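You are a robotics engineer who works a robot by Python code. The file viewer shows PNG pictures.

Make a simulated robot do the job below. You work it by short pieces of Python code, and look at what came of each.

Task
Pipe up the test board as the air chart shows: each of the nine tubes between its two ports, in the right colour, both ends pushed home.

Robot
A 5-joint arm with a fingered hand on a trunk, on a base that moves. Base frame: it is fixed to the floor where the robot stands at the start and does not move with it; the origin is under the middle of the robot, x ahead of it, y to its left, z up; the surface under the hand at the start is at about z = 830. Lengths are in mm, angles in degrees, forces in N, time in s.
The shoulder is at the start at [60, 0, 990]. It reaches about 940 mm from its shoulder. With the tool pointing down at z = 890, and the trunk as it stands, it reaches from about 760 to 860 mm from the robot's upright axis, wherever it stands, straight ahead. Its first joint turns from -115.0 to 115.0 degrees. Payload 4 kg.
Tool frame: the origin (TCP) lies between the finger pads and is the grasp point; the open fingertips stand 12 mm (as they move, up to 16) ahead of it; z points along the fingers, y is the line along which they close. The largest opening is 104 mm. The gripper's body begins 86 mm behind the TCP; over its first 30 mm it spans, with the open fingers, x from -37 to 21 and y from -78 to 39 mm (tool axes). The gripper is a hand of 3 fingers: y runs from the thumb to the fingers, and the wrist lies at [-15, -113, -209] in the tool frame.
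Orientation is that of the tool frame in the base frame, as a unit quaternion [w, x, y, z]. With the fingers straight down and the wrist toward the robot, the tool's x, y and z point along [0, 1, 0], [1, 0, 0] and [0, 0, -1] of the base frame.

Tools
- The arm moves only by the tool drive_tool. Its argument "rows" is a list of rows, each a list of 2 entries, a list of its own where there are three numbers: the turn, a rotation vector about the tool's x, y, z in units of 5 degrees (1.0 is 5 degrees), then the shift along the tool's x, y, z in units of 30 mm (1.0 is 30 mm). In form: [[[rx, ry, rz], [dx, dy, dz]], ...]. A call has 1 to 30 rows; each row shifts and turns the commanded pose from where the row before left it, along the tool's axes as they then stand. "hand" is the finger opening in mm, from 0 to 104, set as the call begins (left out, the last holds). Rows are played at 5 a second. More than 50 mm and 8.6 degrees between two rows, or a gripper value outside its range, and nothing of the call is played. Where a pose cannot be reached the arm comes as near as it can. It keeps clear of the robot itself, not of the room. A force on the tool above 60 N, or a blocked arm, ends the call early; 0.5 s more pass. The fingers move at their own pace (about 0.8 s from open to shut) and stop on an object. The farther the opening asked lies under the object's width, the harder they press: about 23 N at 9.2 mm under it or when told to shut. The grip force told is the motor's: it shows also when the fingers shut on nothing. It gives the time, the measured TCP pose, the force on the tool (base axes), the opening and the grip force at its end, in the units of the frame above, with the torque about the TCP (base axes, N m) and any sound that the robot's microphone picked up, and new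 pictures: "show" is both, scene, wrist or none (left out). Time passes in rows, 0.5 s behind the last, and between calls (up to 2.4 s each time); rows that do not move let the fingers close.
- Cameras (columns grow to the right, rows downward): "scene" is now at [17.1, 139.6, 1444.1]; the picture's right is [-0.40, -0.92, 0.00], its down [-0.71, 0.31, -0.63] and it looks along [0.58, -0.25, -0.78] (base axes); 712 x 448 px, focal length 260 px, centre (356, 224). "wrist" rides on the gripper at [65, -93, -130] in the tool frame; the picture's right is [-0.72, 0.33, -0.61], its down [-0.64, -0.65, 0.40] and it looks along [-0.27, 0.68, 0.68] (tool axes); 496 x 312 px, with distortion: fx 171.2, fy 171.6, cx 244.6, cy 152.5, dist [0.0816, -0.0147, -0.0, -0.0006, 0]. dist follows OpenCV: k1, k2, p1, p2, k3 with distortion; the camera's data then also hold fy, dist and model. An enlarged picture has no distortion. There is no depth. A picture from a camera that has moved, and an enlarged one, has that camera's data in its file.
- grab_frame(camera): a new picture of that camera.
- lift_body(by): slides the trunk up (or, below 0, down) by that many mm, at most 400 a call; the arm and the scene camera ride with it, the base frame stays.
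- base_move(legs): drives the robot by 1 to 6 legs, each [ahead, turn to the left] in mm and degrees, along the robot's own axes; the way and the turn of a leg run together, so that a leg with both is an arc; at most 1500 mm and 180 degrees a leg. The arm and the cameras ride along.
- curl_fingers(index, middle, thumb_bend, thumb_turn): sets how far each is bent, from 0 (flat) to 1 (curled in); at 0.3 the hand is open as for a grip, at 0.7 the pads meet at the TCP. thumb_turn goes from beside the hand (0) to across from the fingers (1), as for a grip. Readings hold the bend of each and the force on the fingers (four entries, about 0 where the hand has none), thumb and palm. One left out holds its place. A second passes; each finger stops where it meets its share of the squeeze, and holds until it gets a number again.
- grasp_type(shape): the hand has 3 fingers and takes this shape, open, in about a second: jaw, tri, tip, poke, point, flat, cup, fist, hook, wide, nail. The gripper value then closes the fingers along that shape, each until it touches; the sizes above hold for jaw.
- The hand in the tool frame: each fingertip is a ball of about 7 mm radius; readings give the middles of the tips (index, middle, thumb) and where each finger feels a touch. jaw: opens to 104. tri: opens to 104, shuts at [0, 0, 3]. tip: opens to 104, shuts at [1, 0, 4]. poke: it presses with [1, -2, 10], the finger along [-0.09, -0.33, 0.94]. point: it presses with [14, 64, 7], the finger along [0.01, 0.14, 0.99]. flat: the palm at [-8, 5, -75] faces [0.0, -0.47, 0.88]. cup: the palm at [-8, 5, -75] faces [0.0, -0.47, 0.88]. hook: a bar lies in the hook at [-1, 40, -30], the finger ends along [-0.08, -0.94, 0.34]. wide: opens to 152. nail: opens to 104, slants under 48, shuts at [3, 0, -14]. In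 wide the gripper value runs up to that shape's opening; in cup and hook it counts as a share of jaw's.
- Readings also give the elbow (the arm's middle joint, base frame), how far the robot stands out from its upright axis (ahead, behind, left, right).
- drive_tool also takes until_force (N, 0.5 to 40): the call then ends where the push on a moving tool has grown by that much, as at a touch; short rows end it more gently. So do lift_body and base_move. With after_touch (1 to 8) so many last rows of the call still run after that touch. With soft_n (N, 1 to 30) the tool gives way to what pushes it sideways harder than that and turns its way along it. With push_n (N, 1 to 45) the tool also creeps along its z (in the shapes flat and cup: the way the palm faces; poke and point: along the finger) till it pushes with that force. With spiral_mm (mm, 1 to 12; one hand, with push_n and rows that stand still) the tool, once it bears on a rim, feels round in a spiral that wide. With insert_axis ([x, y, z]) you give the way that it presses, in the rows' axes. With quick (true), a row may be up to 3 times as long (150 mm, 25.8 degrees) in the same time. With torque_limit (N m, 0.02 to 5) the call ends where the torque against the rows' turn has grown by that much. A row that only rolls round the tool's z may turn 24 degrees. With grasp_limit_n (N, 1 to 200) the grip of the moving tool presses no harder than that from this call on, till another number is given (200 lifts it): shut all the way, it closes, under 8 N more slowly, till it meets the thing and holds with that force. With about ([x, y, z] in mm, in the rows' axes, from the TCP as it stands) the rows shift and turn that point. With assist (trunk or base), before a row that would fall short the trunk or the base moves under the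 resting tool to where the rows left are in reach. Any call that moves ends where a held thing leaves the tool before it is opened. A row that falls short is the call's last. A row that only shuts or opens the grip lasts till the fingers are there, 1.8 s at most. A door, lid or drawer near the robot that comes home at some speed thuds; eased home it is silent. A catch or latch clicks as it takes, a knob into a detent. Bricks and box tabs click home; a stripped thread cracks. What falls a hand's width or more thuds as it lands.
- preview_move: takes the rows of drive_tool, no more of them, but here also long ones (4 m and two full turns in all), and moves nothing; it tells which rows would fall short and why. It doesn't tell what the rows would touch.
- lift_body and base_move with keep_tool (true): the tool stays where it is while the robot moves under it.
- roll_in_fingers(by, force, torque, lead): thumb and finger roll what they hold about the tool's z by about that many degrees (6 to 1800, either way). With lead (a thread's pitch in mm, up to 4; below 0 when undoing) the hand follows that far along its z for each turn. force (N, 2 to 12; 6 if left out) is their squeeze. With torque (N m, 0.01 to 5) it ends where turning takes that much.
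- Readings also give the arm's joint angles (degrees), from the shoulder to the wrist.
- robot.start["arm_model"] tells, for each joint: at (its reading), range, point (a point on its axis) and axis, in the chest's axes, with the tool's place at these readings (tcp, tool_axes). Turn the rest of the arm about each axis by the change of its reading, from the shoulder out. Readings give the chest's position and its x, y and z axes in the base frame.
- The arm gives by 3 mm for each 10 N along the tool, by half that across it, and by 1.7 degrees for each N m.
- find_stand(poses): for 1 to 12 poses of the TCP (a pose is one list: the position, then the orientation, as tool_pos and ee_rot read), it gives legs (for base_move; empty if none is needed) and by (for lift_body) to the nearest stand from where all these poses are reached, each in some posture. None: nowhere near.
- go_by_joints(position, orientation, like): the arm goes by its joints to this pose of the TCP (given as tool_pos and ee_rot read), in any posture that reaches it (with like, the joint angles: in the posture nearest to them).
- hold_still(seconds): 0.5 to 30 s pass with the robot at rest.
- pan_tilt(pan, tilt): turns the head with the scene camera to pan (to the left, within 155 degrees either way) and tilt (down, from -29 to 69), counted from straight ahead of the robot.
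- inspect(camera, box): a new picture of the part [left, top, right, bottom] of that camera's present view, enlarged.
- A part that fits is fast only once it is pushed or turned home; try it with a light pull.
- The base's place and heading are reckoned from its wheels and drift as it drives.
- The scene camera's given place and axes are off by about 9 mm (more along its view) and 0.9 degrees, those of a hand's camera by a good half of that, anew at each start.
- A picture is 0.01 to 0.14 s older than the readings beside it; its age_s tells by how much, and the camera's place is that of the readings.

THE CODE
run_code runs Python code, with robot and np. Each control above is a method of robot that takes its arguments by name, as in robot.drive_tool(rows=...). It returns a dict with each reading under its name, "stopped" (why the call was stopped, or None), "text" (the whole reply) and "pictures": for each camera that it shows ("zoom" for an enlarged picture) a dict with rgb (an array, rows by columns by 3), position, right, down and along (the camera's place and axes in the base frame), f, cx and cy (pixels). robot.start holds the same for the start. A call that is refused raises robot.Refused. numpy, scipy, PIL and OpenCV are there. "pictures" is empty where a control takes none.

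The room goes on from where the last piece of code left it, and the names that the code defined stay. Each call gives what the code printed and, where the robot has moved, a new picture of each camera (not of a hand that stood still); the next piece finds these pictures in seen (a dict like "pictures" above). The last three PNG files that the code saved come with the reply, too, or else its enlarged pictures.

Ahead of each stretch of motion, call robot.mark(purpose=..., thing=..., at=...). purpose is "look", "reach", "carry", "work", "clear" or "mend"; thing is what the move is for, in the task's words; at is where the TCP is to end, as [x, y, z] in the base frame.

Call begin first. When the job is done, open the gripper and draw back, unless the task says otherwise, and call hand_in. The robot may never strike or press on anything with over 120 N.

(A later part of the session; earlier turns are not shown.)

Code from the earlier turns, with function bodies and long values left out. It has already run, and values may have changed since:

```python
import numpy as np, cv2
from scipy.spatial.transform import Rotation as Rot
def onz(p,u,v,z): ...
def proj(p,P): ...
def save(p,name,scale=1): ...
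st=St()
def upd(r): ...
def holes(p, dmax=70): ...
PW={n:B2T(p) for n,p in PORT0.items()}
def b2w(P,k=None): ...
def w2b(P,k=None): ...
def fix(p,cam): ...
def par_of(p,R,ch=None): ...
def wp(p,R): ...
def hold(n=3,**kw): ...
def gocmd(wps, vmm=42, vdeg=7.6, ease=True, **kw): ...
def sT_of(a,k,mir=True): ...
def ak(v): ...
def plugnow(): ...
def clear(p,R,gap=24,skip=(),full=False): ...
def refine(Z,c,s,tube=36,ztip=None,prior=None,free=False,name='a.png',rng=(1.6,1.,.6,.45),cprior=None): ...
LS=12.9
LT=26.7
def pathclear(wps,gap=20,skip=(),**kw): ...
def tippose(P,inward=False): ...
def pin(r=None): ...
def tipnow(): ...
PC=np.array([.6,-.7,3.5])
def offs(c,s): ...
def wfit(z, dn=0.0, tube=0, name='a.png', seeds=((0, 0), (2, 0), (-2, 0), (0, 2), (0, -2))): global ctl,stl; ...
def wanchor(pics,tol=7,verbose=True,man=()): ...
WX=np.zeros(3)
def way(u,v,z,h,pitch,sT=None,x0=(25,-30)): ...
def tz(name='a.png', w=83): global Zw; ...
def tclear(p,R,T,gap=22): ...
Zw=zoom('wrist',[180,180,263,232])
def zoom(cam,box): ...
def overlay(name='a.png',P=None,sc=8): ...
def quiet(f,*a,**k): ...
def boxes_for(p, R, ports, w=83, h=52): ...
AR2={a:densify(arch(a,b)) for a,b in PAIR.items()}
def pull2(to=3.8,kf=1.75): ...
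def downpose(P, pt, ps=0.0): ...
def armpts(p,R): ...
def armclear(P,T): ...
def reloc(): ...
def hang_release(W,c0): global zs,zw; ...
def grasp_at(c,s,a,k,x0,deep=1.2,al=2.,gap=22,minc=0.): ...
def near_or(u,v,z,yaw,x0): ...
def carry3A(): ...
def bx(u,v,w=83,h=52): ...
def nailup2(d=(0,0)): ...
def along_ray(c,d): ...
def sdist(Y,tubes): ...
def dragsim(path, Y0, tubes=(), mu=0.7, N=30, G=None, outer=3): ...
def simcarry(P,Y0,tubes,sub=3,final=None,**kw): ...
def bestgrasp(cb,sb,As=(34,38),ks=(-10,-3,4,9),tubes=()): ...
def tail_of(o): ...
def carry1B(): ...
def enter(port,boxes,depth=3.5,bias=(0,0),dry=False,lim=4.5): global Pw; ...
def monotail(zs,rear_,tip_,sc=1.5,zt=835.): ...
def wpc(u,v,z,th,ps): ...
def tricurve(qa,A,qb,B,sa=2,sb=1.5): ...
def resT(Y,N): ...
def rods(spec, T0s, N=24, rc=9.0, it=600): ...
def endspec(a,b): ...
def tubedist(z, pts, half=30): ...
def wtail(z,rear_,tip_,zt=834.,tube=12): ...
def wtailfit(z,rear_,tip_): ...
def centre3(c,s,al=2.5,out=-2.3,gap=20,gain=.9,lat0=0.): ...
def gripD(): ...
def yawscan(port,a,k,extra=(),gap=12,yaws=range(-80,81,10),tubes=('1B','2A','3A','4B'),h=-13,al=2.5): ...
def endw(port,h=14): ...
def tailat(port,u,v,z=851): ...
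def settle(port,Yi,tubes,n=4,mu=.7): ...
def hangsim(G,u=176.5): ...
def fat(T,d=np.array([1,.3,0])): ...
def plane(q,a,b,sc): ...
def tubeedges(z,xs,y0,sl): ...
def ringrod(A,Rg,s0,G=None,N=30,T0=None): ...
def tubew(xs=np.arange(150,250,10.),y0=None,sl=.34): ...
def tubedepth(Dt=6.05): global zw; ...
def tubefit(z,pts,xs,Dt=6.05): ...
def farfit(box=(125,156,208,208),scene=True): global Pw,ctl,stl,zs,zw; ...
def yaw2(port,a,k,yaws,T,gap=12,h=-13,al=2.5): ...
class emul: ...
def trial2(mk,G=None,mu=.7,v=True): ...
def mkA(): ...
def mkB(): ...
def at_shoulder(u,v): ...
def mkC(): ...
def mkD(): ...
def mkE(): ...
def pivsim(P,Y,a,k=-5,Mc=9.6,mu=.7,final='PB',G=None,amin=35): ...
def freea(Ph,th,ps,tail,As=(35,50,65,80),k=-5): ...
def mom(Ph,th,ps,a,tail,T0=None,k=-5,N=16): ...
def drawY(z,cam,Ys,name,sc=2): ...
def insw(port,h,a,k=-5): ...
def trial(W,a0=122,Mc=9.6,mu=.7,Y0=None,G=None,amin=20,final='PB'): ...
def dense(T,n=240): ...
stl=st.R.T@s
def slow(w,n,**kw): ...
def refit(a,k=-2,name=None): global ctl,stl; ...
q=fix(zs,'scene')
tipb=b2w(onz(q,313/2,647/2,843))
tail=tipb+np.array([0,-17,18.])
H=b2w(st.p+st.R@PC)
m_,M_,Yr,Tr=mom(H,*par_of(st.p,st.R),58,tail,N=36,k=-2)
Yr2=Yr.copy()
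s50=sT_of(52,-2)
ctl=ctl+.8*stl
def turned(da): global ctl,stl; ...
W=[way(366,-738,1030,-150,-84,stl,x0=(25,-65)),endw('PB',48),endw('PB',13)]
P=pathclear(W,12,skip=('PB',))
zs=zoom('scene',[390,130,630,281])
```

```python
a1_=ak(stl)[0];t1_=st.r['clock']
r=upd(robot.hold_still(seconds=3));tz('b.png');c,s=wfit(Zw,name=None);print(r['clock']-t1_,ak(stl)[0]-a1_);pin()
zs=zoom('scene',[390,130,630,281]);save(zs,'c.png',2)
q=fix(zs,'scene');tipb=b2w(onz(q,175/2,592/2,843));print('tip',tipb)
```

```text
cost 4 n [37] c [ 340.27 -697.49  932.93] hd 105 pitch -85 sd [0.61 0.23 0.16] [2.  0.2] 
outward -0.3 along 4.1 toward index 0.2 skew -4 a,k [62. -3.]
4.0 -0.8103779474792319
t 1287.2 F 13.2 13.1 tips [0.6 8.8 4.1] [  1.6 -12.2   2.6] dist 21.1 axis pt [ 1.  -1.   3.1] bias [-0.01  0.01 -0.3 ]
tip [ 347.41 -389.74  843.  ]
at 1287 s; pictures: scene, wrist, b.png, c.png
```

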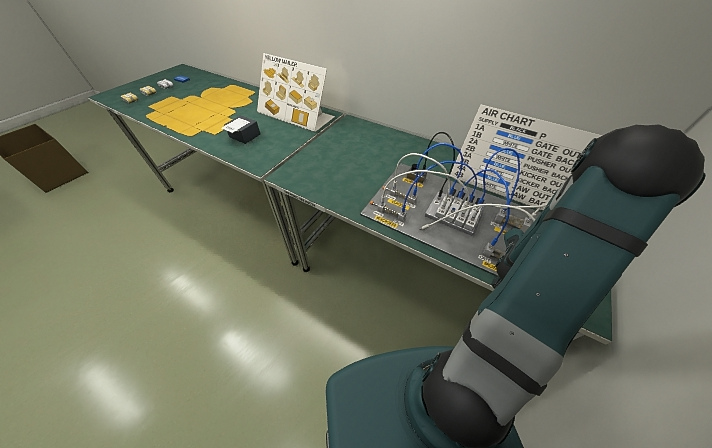

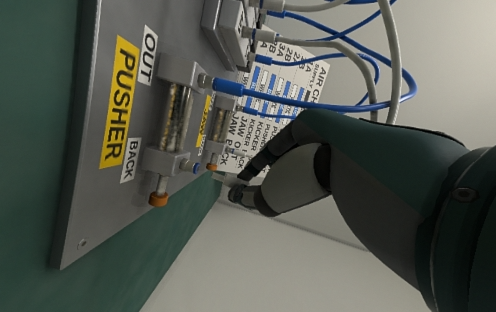

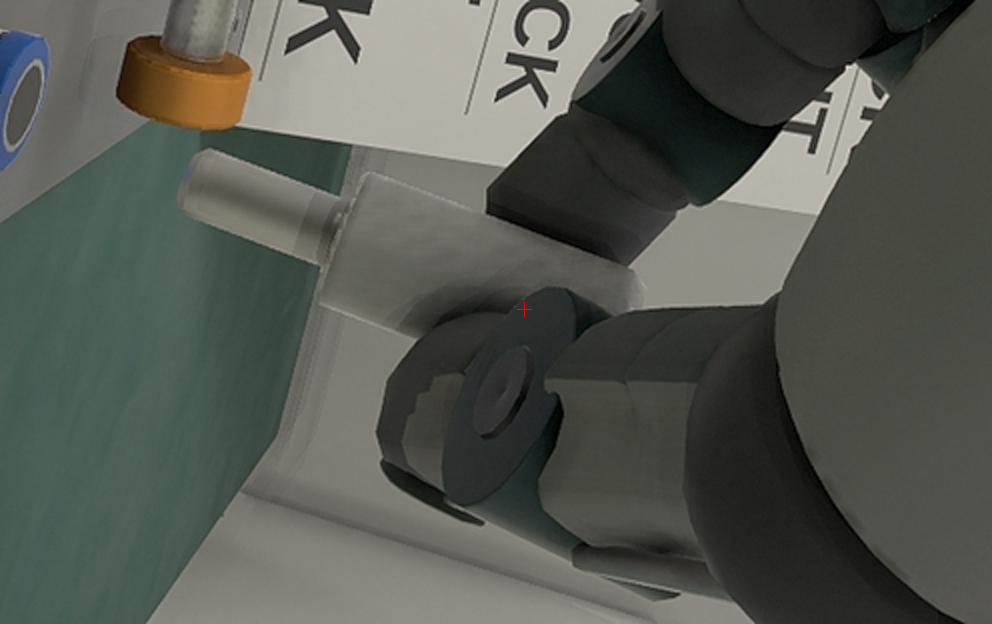

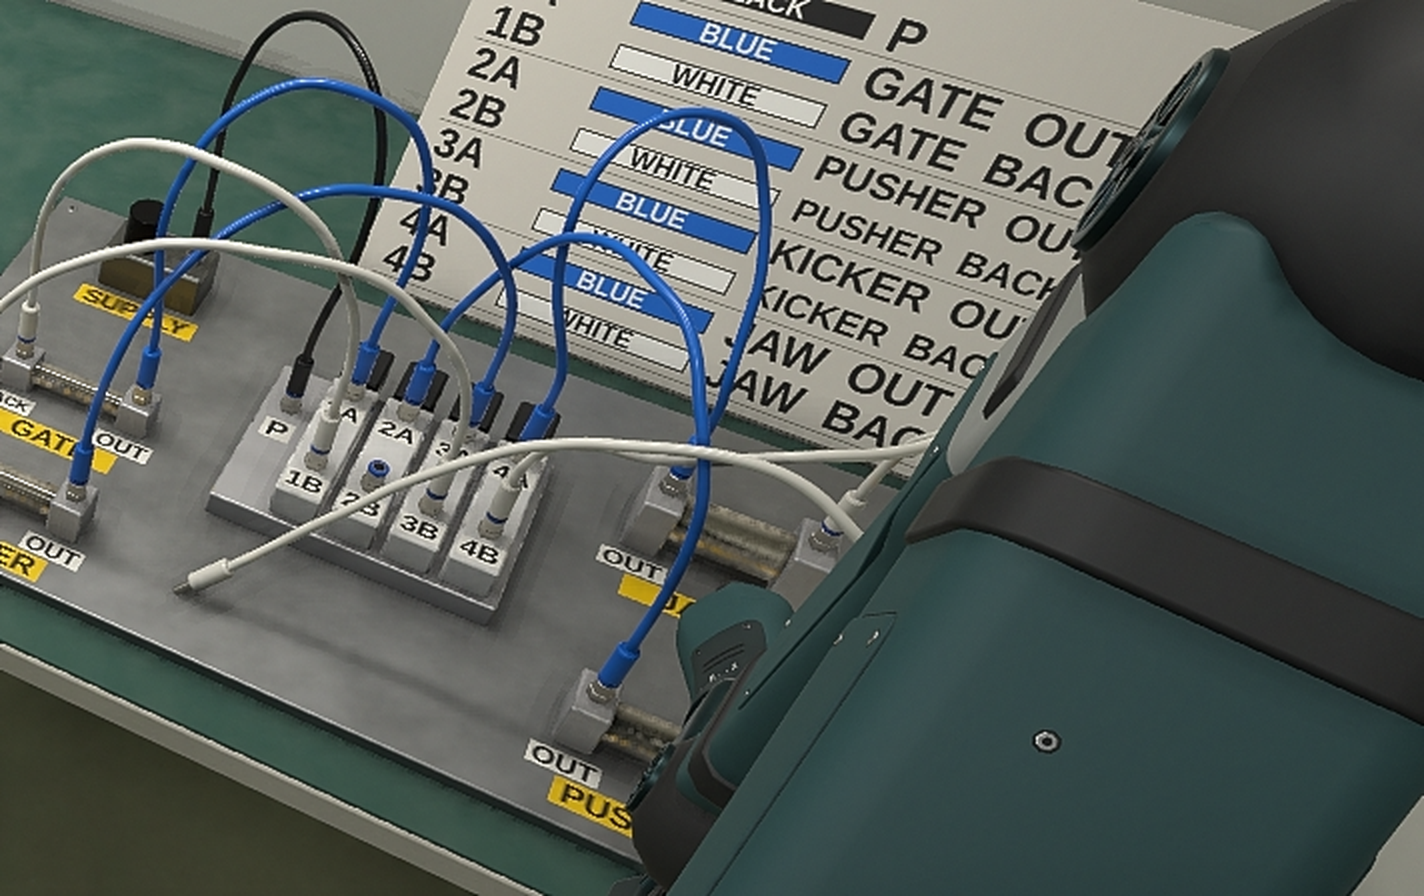

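```python
z1=zoom('wrist',bx(200,168));z2=zoom('wrist',bx(218,85))
def gam(z,sc=2,g=.7): return (255*(cv2.resize(z['rgb'],None,fx=sc,fy=sc,interpolation=cv2.INTER_CUBIC)/255.)**g).astype(np.uint8)
def ringdots(im,z,P,r_,col,sc=2,n=24):
    q=fix(z,'wrist')
    for t in np.linspace(0,2*np.pi,n,endpoint=False):
        u=(np.array(proj(q,P+r_*np.array([np.cos(t),np.sin(t),0])))+.5)*sc-.5;cv2.circle(im,(int(round(u[0])),int(round(u[1]))),1,col,-1)
i1=gam(z1);i2=gam(z2)
ringdots(i1,z1,w2b(PW['PB']),3.3,(255,0,0));ringdots(i1,z1,w2b(PW['PB']),5.5,(255,255,0))
for h_ in (0,13,26): ringdots(i2,z2,w2b(PW['PO'])+[0,0,h_],5.95,(255,0,0))
save(i1,'a.png');save(i2,'b.png');print(holes(z1),WX,PW['PB'],PW['PO'])
Pa=wanchor([z1])('PB');print(Pa-w2b(PW['PB']),tipnow()-Pa)
```

```text
[] [0. 0. 0.] [ 375.79 -710.79  891.41] [ 375.81 -624.42  891.41]
anchor [] [0. 0. 0. 0. 0. 0.] sd [2. 2. 2.]
[0. 0. 0.] [-4.35  0.01 14.9 ]
at 1287 s; pictures: a.png, b.png
```

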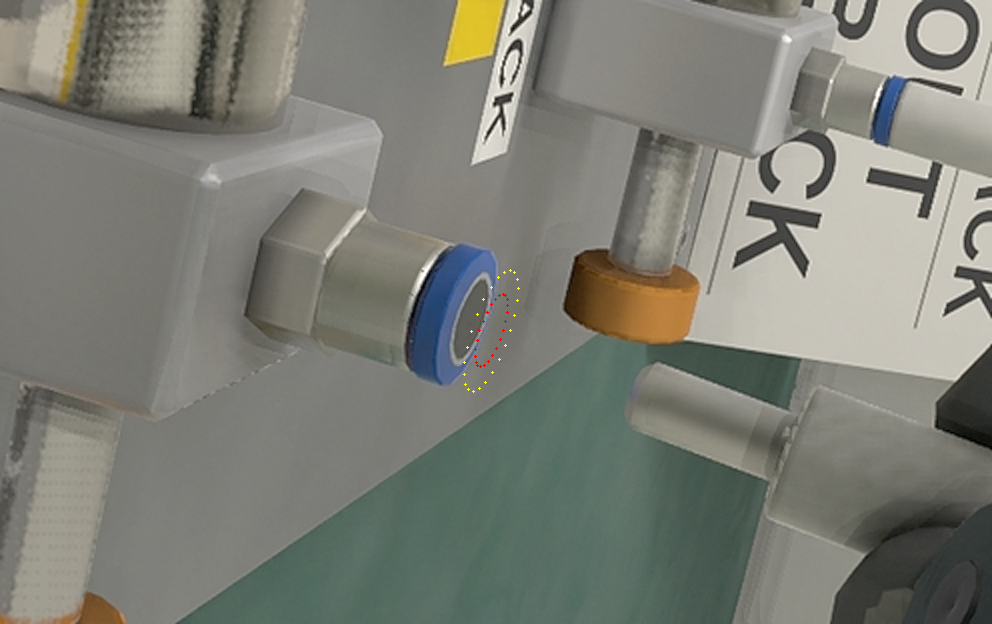

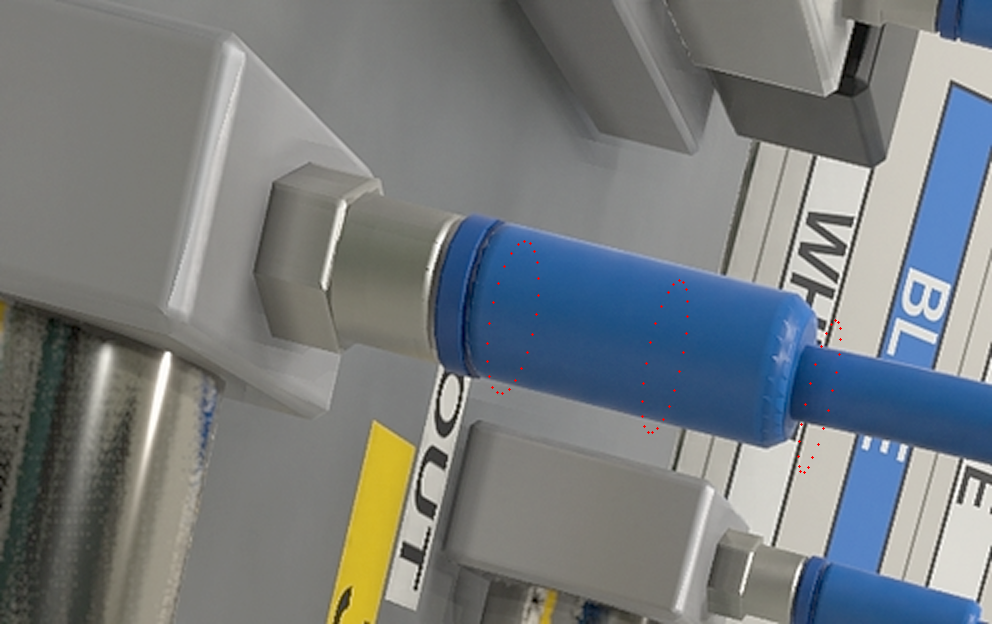

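```python
px=lambda u,v:((u+.5)/2-.5,(v+.5)/2-.5)
AN=wanchor([],man=[('PB',z1,*px(470.5,319.5)),('PO',z2,*px(486.5,299.5)),('JB',z1,*px(897,112.5))]);Pw=AN('PB');print(Pw-w2b(PW['PB']),tipnow()-Pw)
p,R=tippose(Pw+[0,0,3.5]);e=st.p-st.cmd[0];print(e,par_of(p,R),clear(p,R,12,('PB',)),tclear(p,R,AR2['2A'],12))
robot.mark(purpose='carry',thing='white tube 2B - PUSHER BACK, plug to PUSHER BACK',at=p.tolist())
r=gocmd([wp(p-.5*e*[1,1,0],R)],vmm=14,vdeg=3);tz('b.png');wfit(Zw,name=None);overlay(sc=8);print('tip-hole',tipnow()-Pw,plugnow()[1])
z2=zoom('wrist',bx(222,85));save(gam(z2),'c.png')
```

```text
anchor [('PB', 0.03), ('PO', 0.02), ('JB', 0.01)] [-0.71  0.85 -1.76 -0.18  0.18  0.26] sd [0.4  0.19 0.2 ]
[-0.86  0.72 -1.78] [-3.49 -0.71 16.68]
[-3.64 -2.17  0.46] (np.float64(19.885638179494975), np.float64(-69.7469952887683)) (25.9, [4.0, 38.0, -47.0]) (10, [5.0, 36.0, -64.0])
t 1288 stop None pos [ 341.  -694.1  927.1] err [-3.39 -2.82  0.66] rot err 0.3 F [0.3, 0.3, -0.2] gap 6.5 grip 14.2
cost 5 n [37] c [ 341.99 -696.65  920.74] hd -32 pitch -84 sd [0.62 0.21 0.14] [1.3 0.9] 
outward -0.2 along 3.8 toward index 0.4 skew -1 a,k [56. -1.]
px/mm x [ 14. -11.] y [ 14. -42.] z [43. 16.] hole at [364. 190.]
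tip-hole [ 1.27 -3.5   4.56] [ 0.09 -0.06 -0.99]
at 1289 s; pictures: scene, wrist, b.png, a.png, c.png
```

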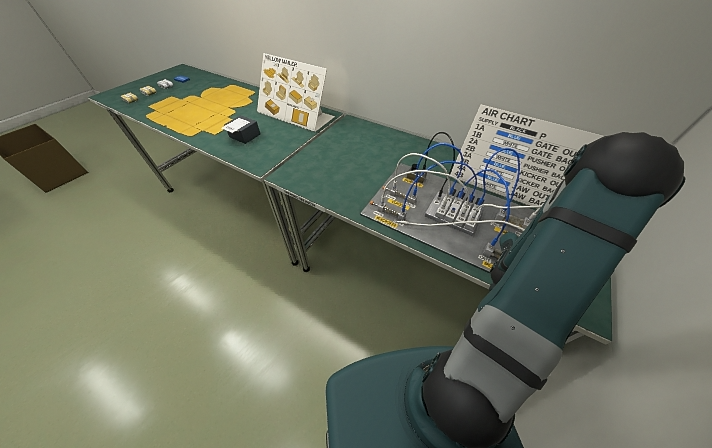

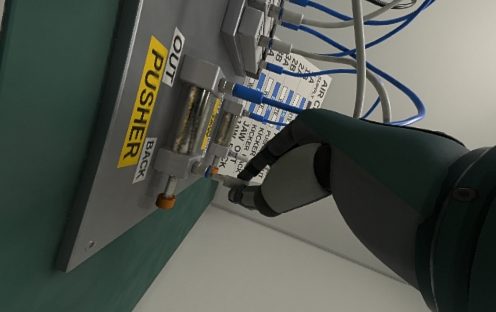

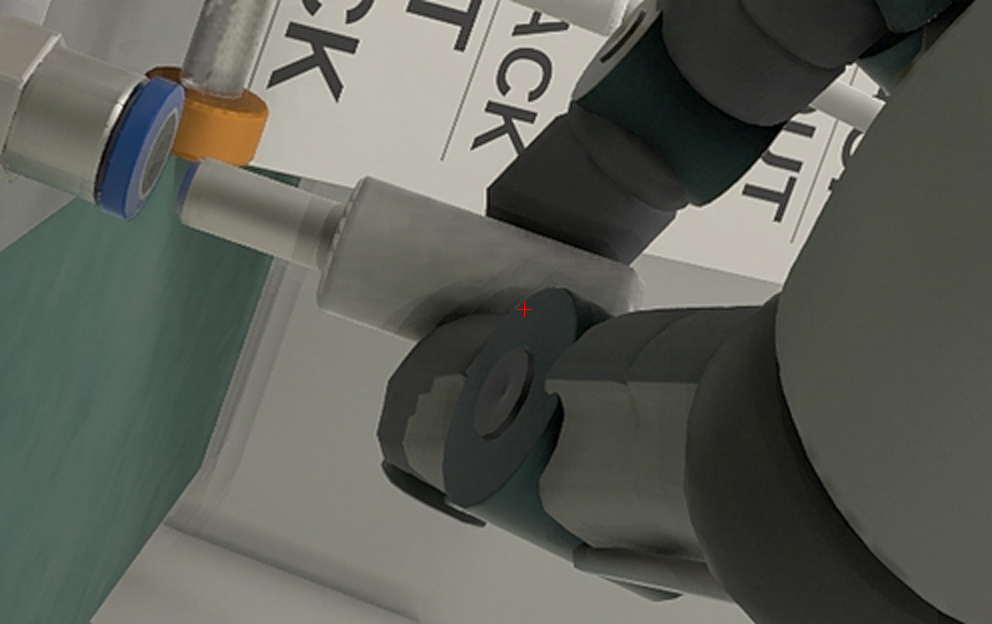

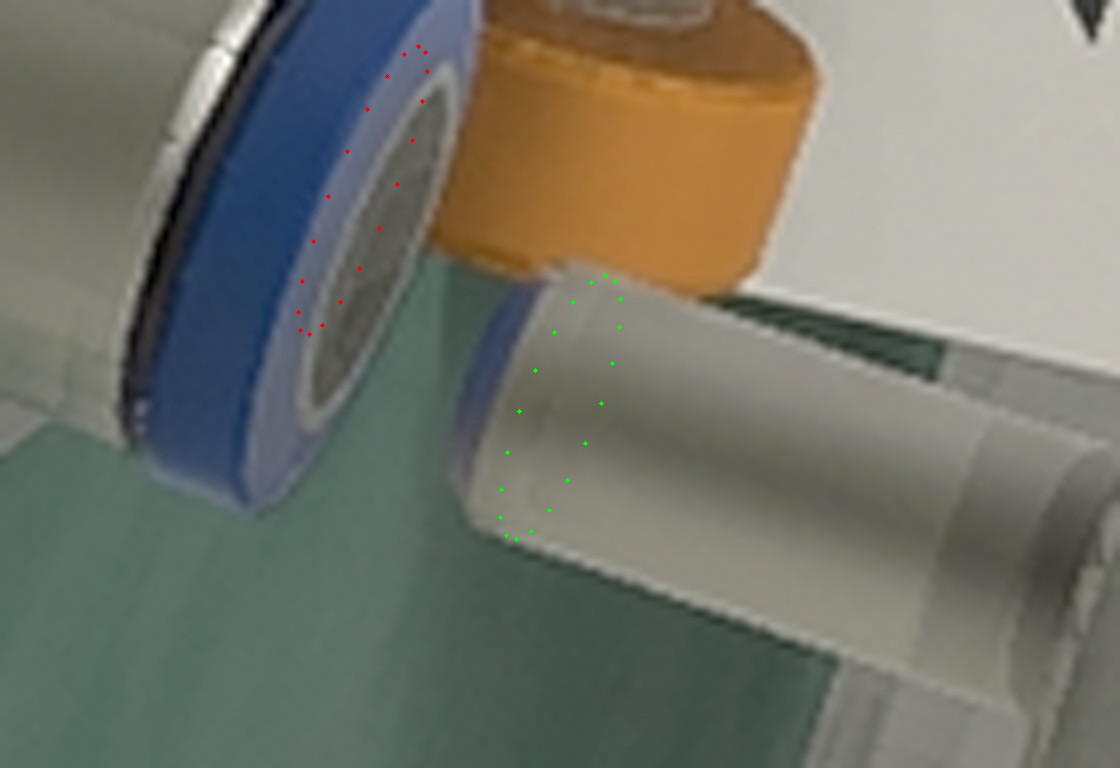

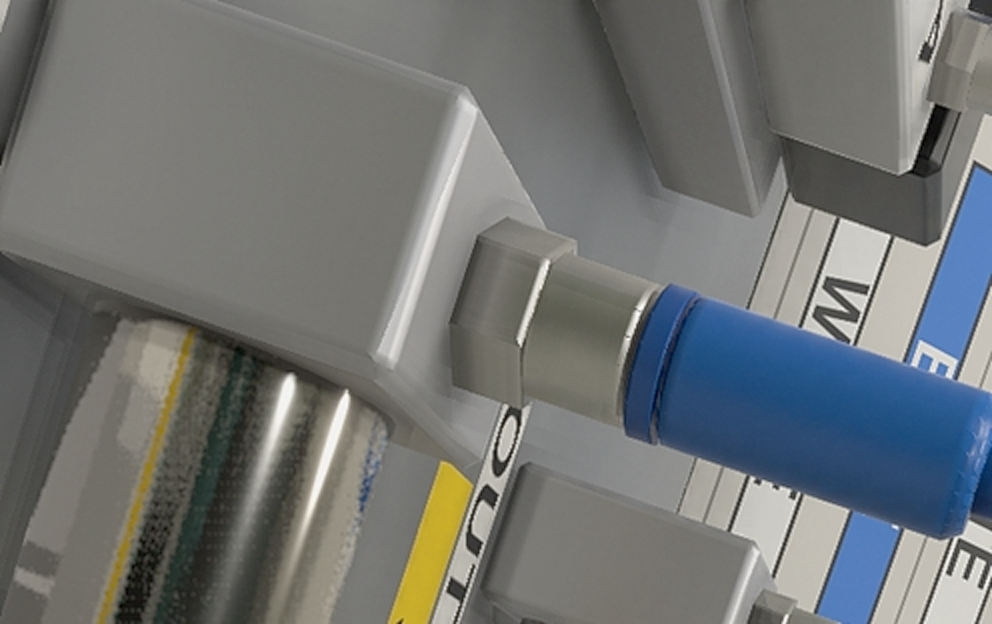

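```python
zs=zoom('scene',[360,150,540,263]);save(zs,'c.png',2)
a1_=ak(stl)[0];tz('b.png');c,s=wfit(Zw,name=None);overlay(sc=8);print(ak(stl)[0]-a1_,tipnow()-Pw,robot.grab_frame(camera='scene')['text'])
```

```text
cost 4 n [36] c [ 341.94 -696.72  920.82] hd -39 pitch -83 sd [0.62 0.21 0.15] [1.3 1. ] 
outward -0.2 along 3.8 toward index 0.3 skew -2 a,k [56. -2.]
px/mm x [ 14. -11.] y [ 14. -42.] z [43. 16.] hole at [372. 166.]
-0.5382073565360415 [ 1.13 -3.95  4.65] taken
at 1289 s; pictures: c.png, b.png, a.png
```

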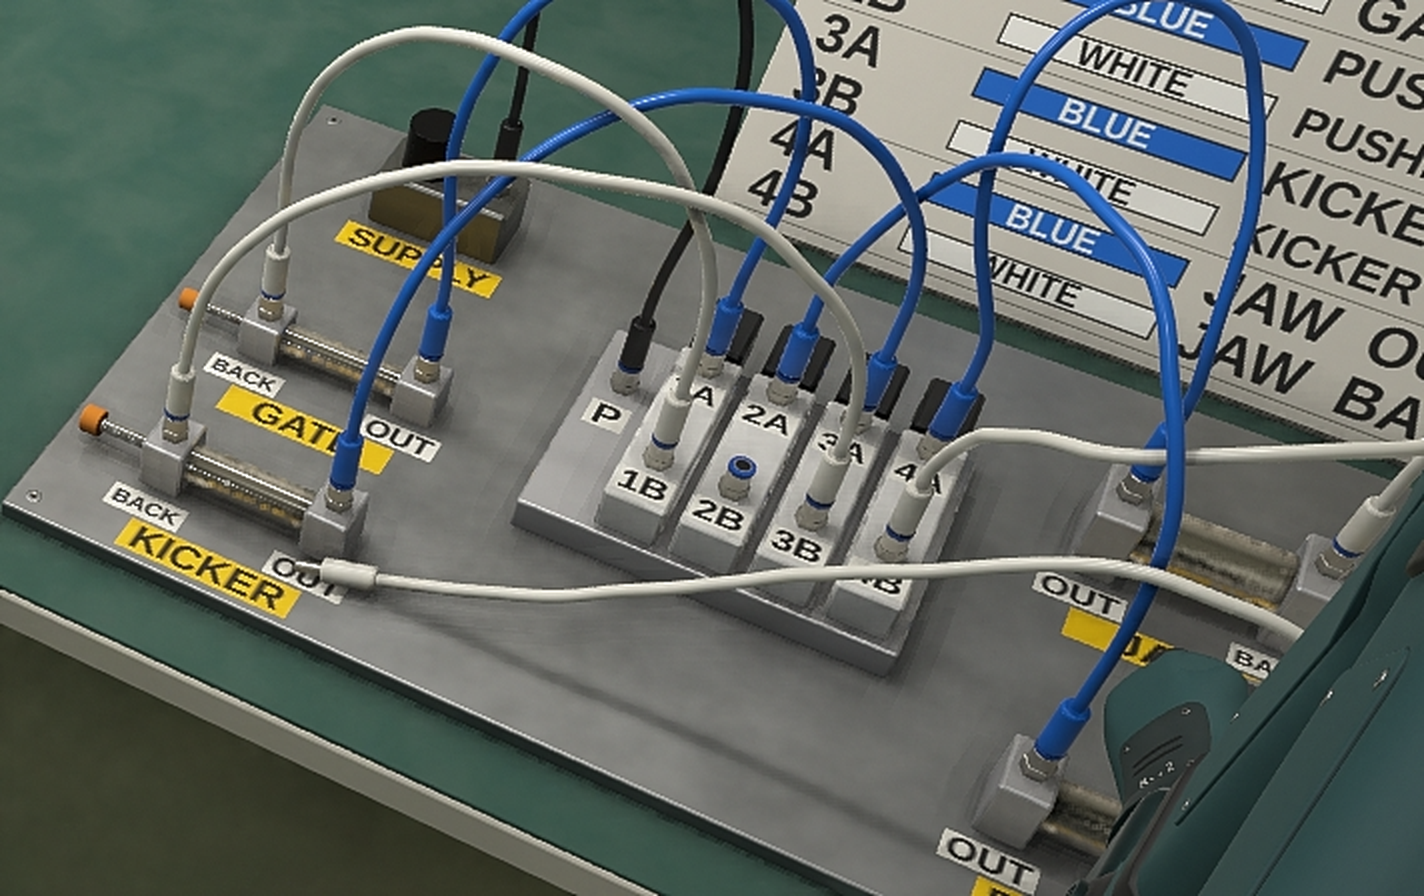

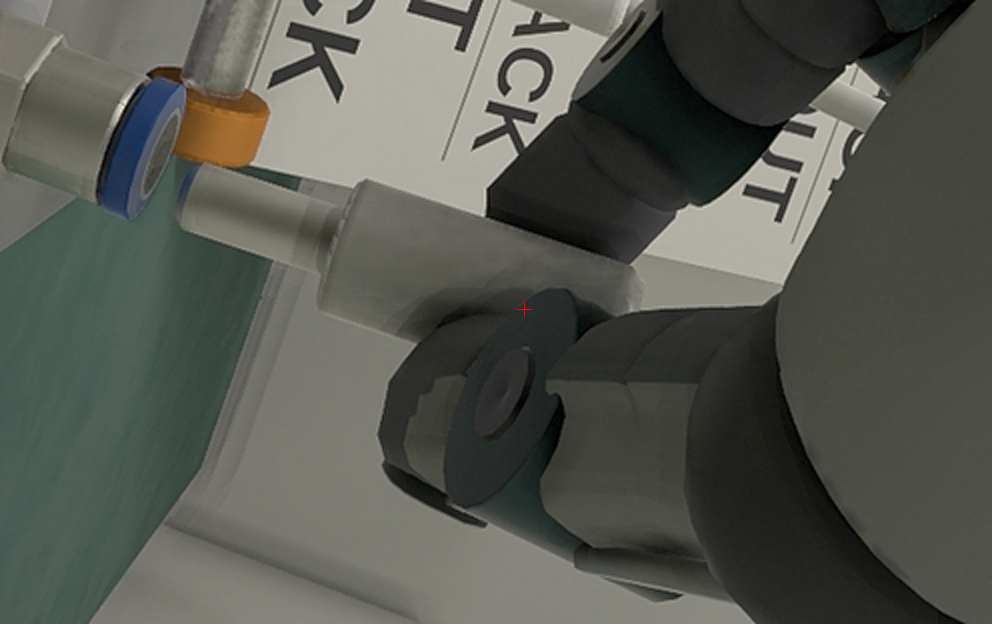

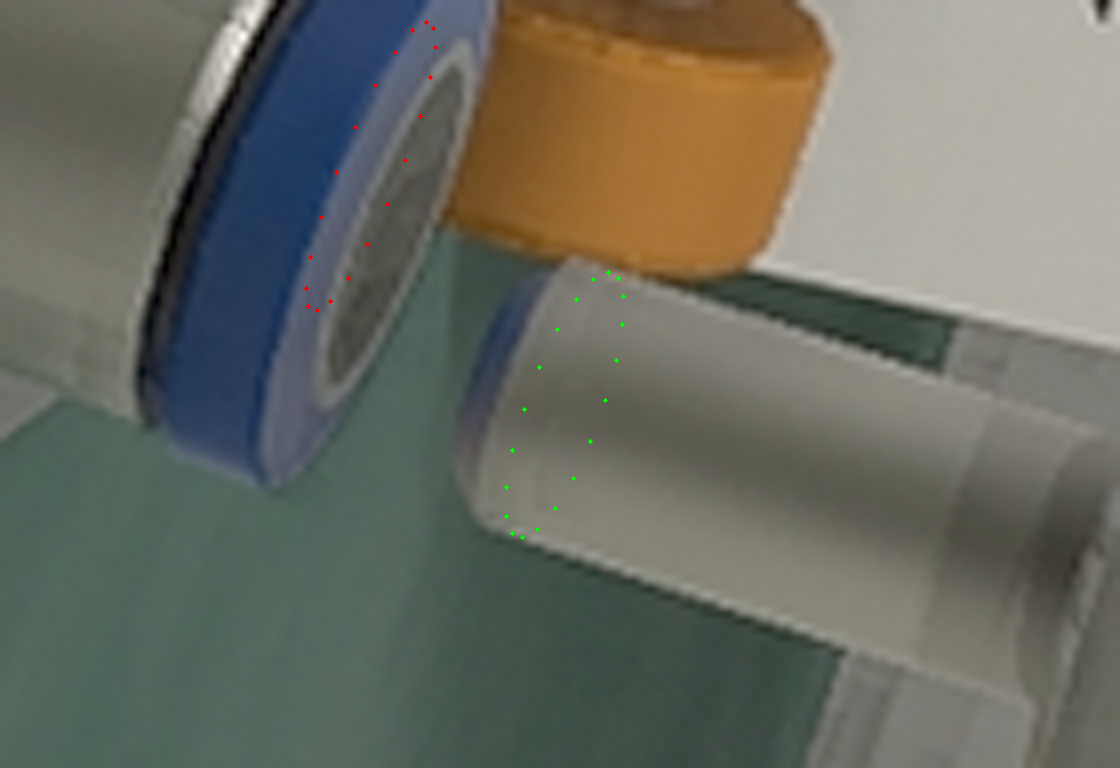

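```python
def follow(da,n=30,h=5.):
    a0=ak(stl)[0];t0=st.r['clock'];turned(da);p,R=tippose(Pw+[0,0,h]);e=st.p-st.cmd[0];print(np.round(par_of(p,R)),clear(p,R,12,('PB',)),tclear(p,R,AR2['2A'],12))
    slow(wp(p-.8*e*[1,1,0],R),n);tz('b.png');wfit(Zw,name=None);overlay(sc=8);print('rate %.2f'%((ak(stl)[0]-a0)/(st.r['clock']-t0)),'tip-hole',tipnow()-Pw,plugnow()[1]);pin()
robot.mark(purpose='carry',thing='white tube 2B - PUSHER BACK, plug to PUSHER BACK',at=st.p.tolist())
follow(-9)
zs=zoom('scene',[360,150,540,263]);save(zs,'c.png',2)
```

```text
[ 32. -59.] (39.0, [4.0, 39.0, -39.0]) (10, [6.0, 35.0, -72.0])
t 1295 stop None pos [ 344.5 -692.6  928.5] err [-1.44 -2.02  0.28] rot err 0.4 F [-0.2, -0.9, -0.6] gap 7.4 grip 13.9
cost 6 n [34] c [ 342.53 -693.21  922.55] hd 148 pitch -81 sd [0.87 0.36 0.35] [1.6 0.9] 
outward -2.3 along 3.5 toward index -0.7 skew -1 a,k [54. -5.]
px/mm x [ 22. -14.] y [  3. -42.] z [41. 10.] hole at [333. 424.]
rate -0.19 tip-hole [-4.04  3.56  6.51] [-0.13  0.08 -0.99]
t 1295.4 F 13.3 13.4 tips [0.6 8.8 4.1] [ -0.5 -11.    3.3] dist 19.8 axis pt [ 1.88 -0.71  3.82] bias [ 1.86 -0.32  0.14]
at 1296 s; pictures: scene, wrist, b.png, a.png, c.png
```

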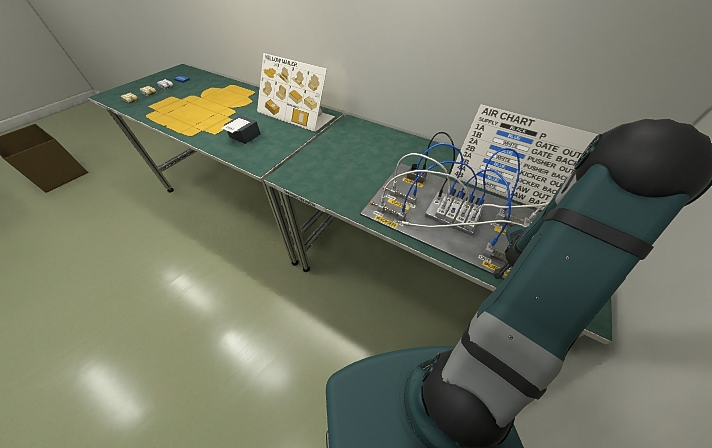

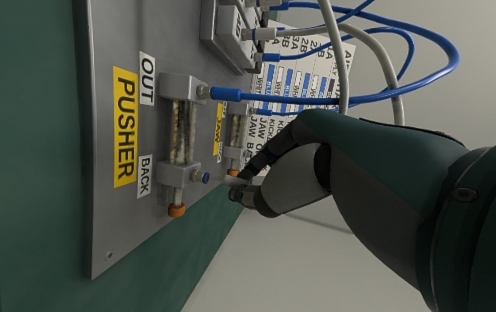

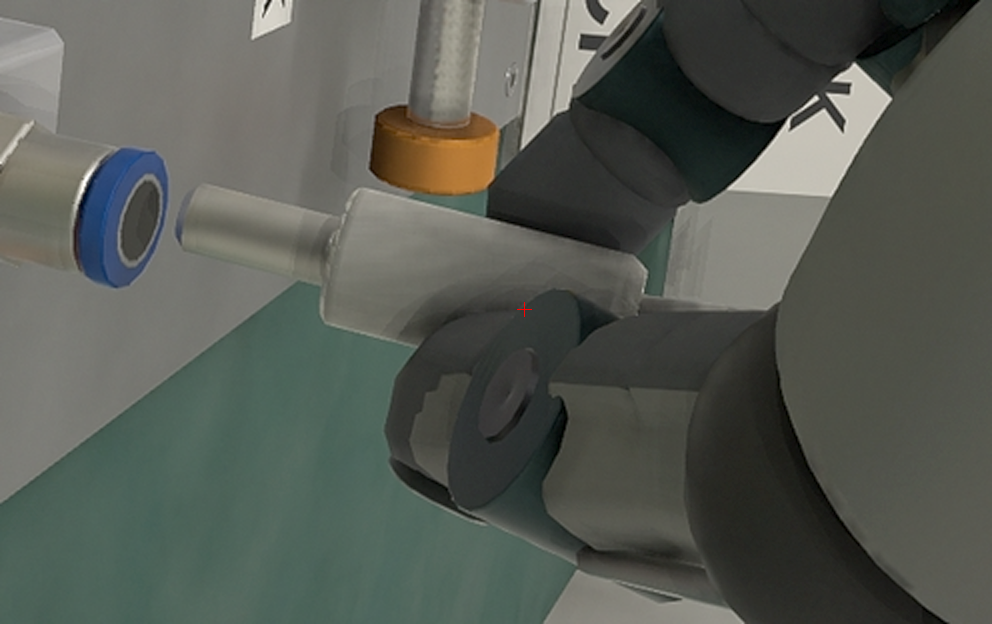

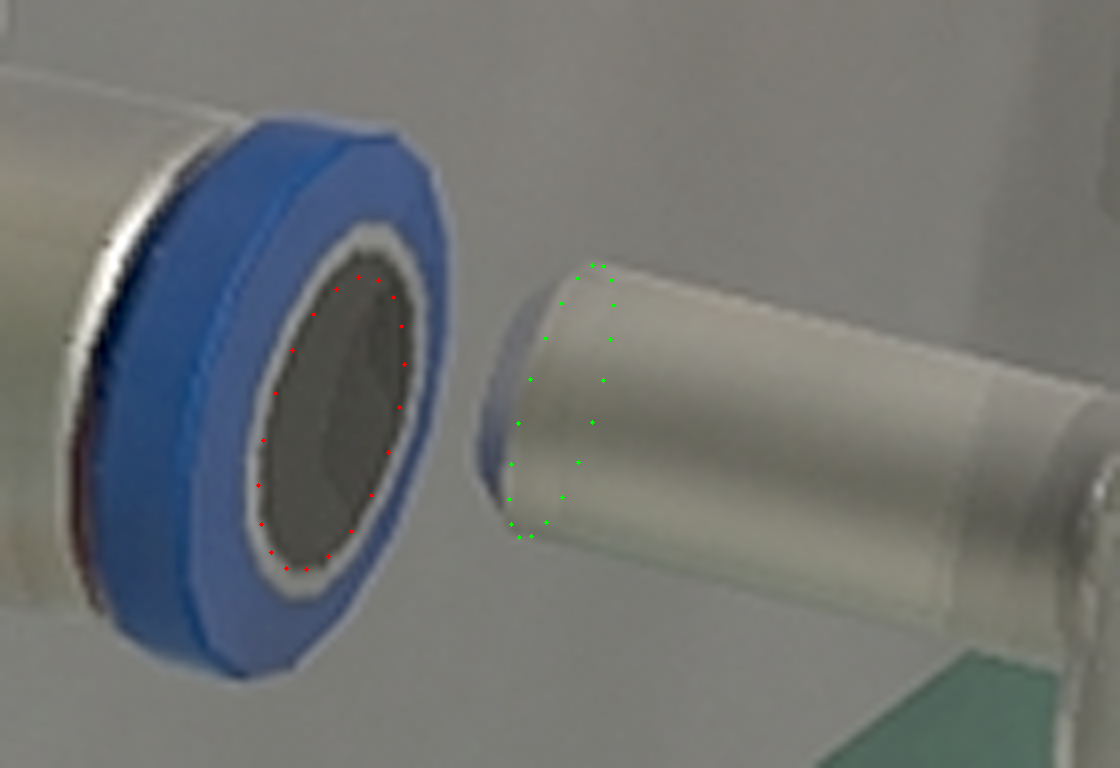

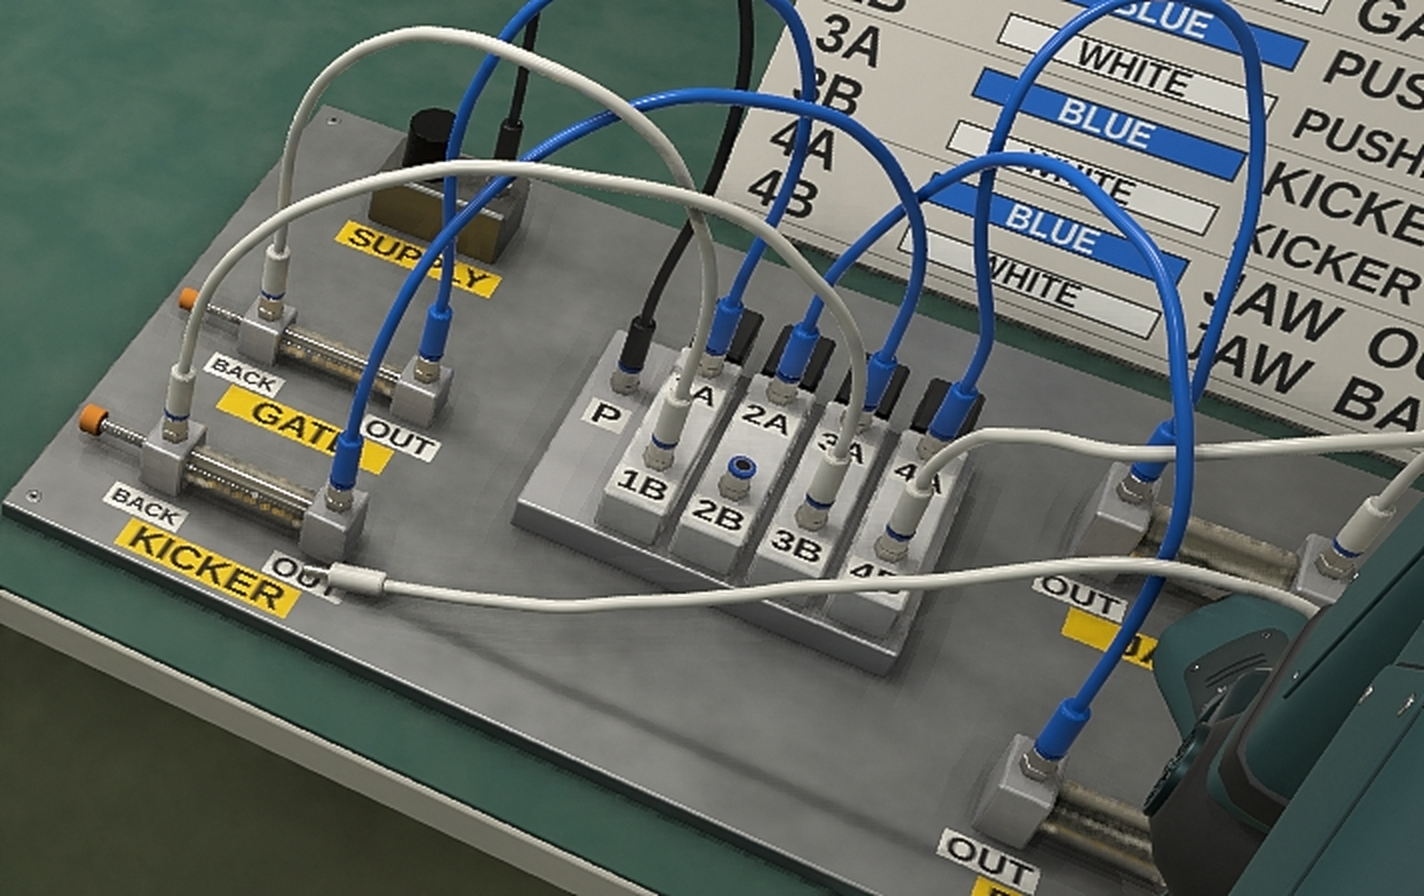

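```python
tz('b.png')
for dn in (0,):
    c,s=wfit(Zw,name='a.png');gripD()
c2,s2,kv=refine({'wrist':Zw},c,s,tube=8,name=None,ssd=.1,rng=(.8,.45));offs(c2,s2);print(c2-c,s2-s)
z2=zoom('wrist',bx(218,92));z3=zoom('wrist',bx(245,140));save(np.vstack([gam(z2),gam(z3)]),'c.png');print(holes(Zw))
```

```text
cost 7 n [34] c [ 342.84 -692.72  922.38] hd 143 pitch -81 sd [0.9  0.37 0.36] [1.7 0.9] 
outward -2.4 along 3.7 toward index -0.1 skew -1 a,k [55. -5.]
marker -1.13 yc -1.10 D -0.6
cost 5 n [37] c [ 341.41 -692.11  922.87] hd 140 pitch -83 sd [0.75 0.31 0.27] [1.7 0.9] 
outward -3.9 along 3.4 toward index -1.0 skew 0 a,k [54. -4.]
[-1.43  0.61  0.49] [ 0.02 -0.01 -0.  ]
[]
at 1296 s; pictures: b.png, a.png, c.png
```

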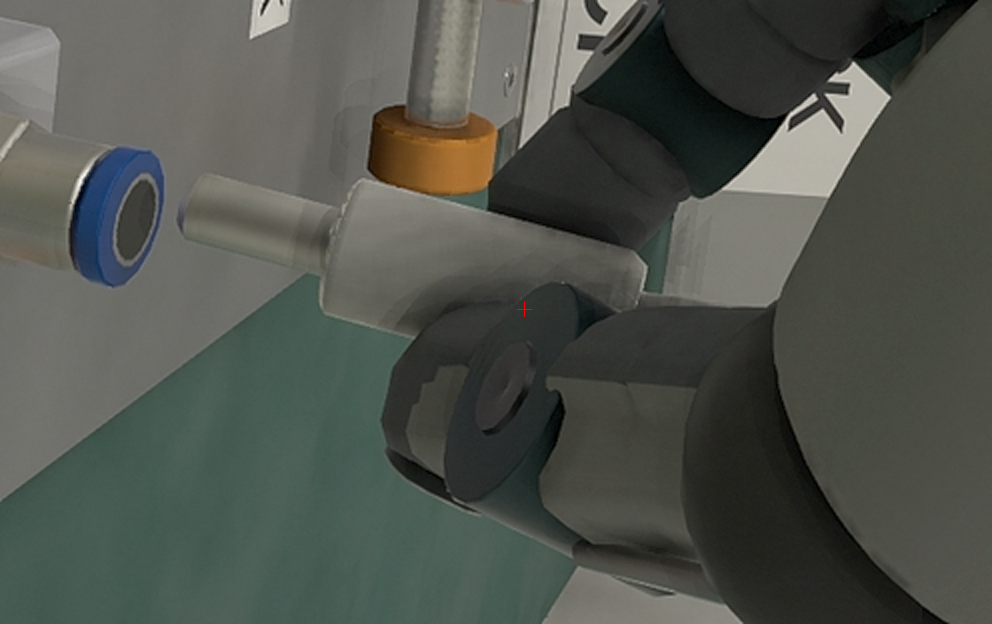

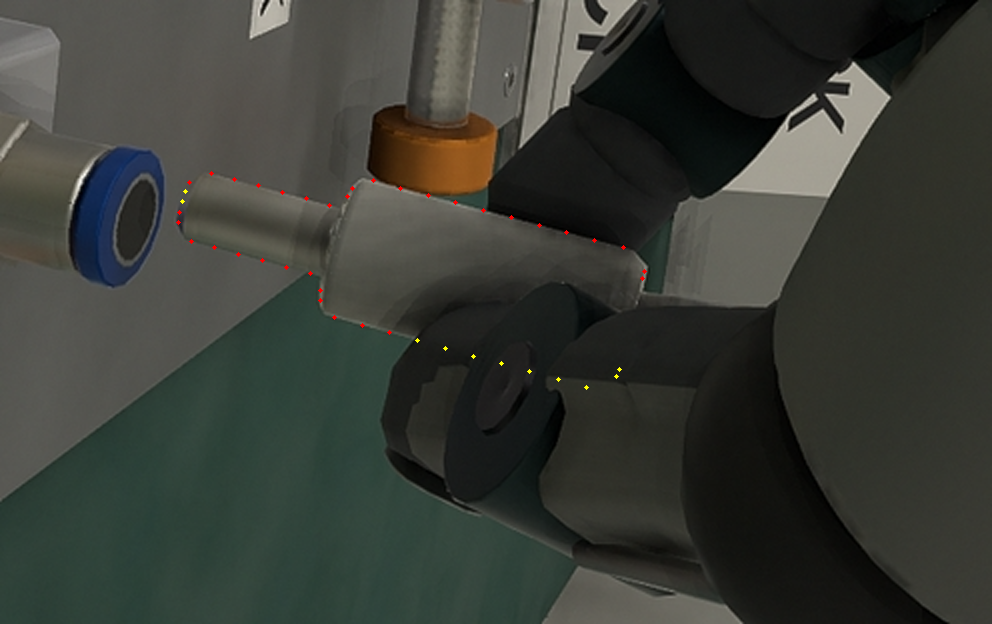

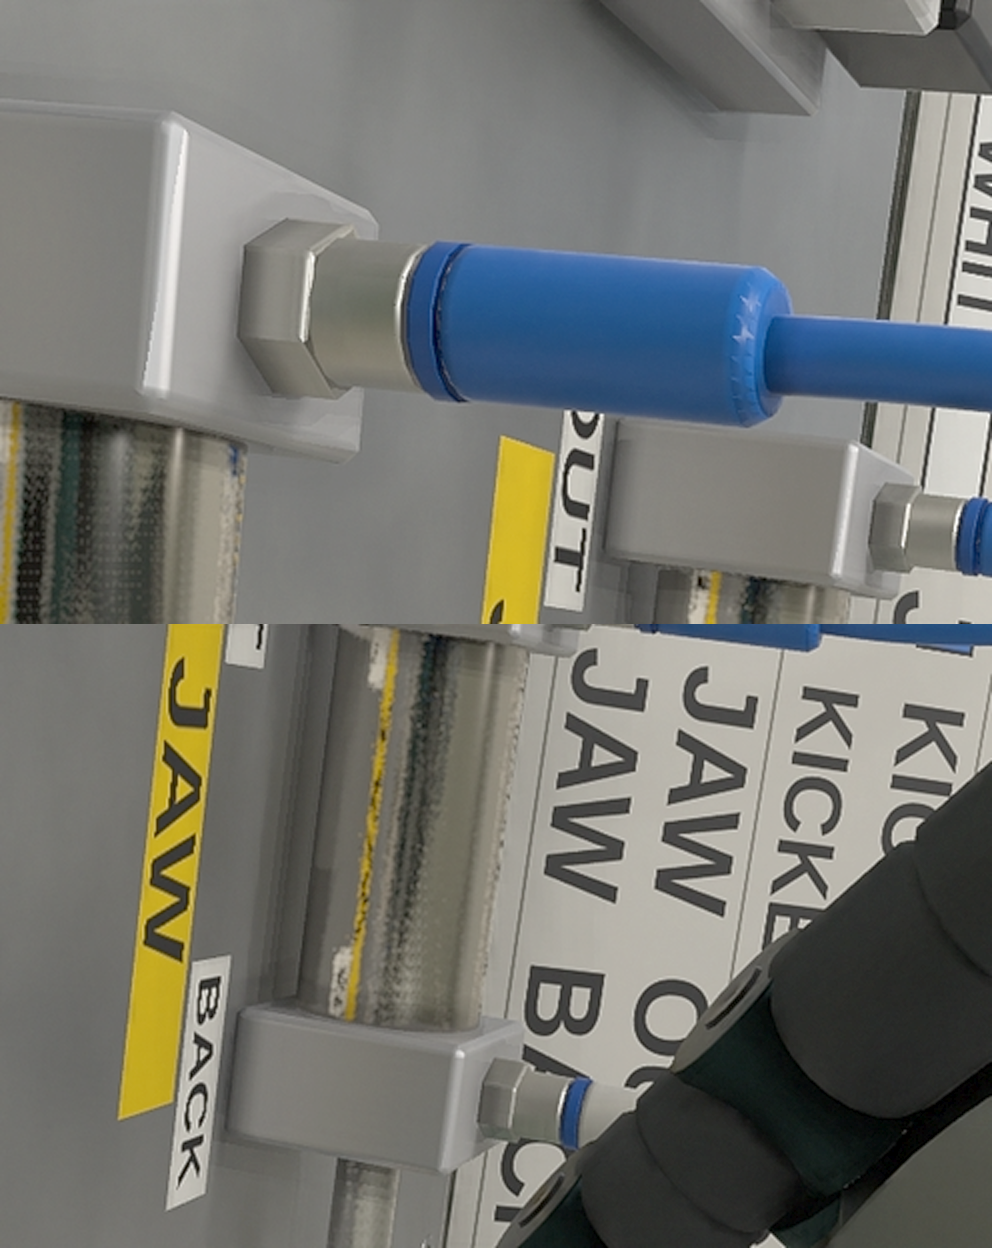

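```python
def wfit2(target=-.3,name=None):
    global ctl,stl
    c,s=quiet(wfit,Zw,name=name);o=fix(Zw,'wrist')['position'];d,n_=quiet(offs,c,s);v=(c-o)/np.linalg.norm(c-o);c=c+v*(target-d)/(v@n_)*.85
    ctl=st.R.T@(c-st.p);stl=st.R.T@s;print('raw outward %.1f'%d,end=' ');offs(c,s);return c,s
c,s=wfit2()
AN=wanchor([],man=[('PB',Zw,*px(135.3,220)),('PO',z2,*px(464,323)),('JB',z3,*px(585,1113-624))]);Pw=AN('PB');print(Pw-w2b(PW['PB']),tipnow()-Pw)
p,R=tippose(Pw+[0,0,3.2]);e=st.p-st.cmd[0];print(e,par_of(p,R),clear(p,R,12,('PB',)),tclear(p,R,AR2['2A'],12))
r=gocmd([wp(p-.8*e*[1,1,0],R)],vmm=14,vdeg=2.5);hold(1);tz('b.png');wfit2();overlay(sc=8);print('tip-hole',tipnow()-Pw,plugnow()[1]);pin()
z2=zoom('wrist',bx(226,92));z3=zoom('wrist',bx(245,140));save(np.vstack([gam(z2),gam(z3)]),'c.png')
```

```text
raw outward -2.5 outward -0.6 along 4.0 toward index 1.1 skew -1 a,k [55. -5.]
anchor [('PB', 0.03), ('PO', 0.03), ('JB', 0.01)] [-0.59  1.08 -2.25 -0.27  0.23  0.21] sd [0.38 0.18 0.24]
[-0.72  0.9  -2.24] [-1.75  3.37  6.24]
[-1.44 -2.02  0.28] (np.float64(24.17042242683702), np.float64(-63.25033820017162)) (32.3, [4.0, 38.0, -47.0]) (11, [6.0, 35.0, -72.0])
t 1297 stop None pos [ 341.8 -692.9  926. ] err [-1.51 -1.57  0.43] rot err 0.3 F [1.2, 0.0, -0.2] gap 8.1 grip 13.9
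t 1297 None gap 8.1 grip 13.5 [13.4, 0.0, 0.1, 0.0, 13.4, 0.0] [[0.7, 10.0, 4.3], [-8.1, -1.9, -57.9], [1.0, -11.3, 1.3]] [[1.4, 5.9, 2.7], None, [0.7, -5.8, 3.6]] [0.68, -0.23, -0.26]
raw outward -1.4 outward -0.5 along 4.1 toward index 0.7 skew -1 a,k [55. -5.]
px/mm x [ 16. -14.] y [  8. -43.] z [43. 12.] hole at [382. 362.]
tip-hole [-0.66  0.43  3.53] [ 0.    0.01 -1.  ]
t 1297.3 F 13.4 13.4 tips [ 0.7 10.   4.3] [  1.  -11.3   1.3] dist 21.5 axis pt [1.34 0.05 3.22] bias [0.59 0.01 0.14]
at 1297 s; pictures: scene, wrist, b.png, a.png, c.png
```

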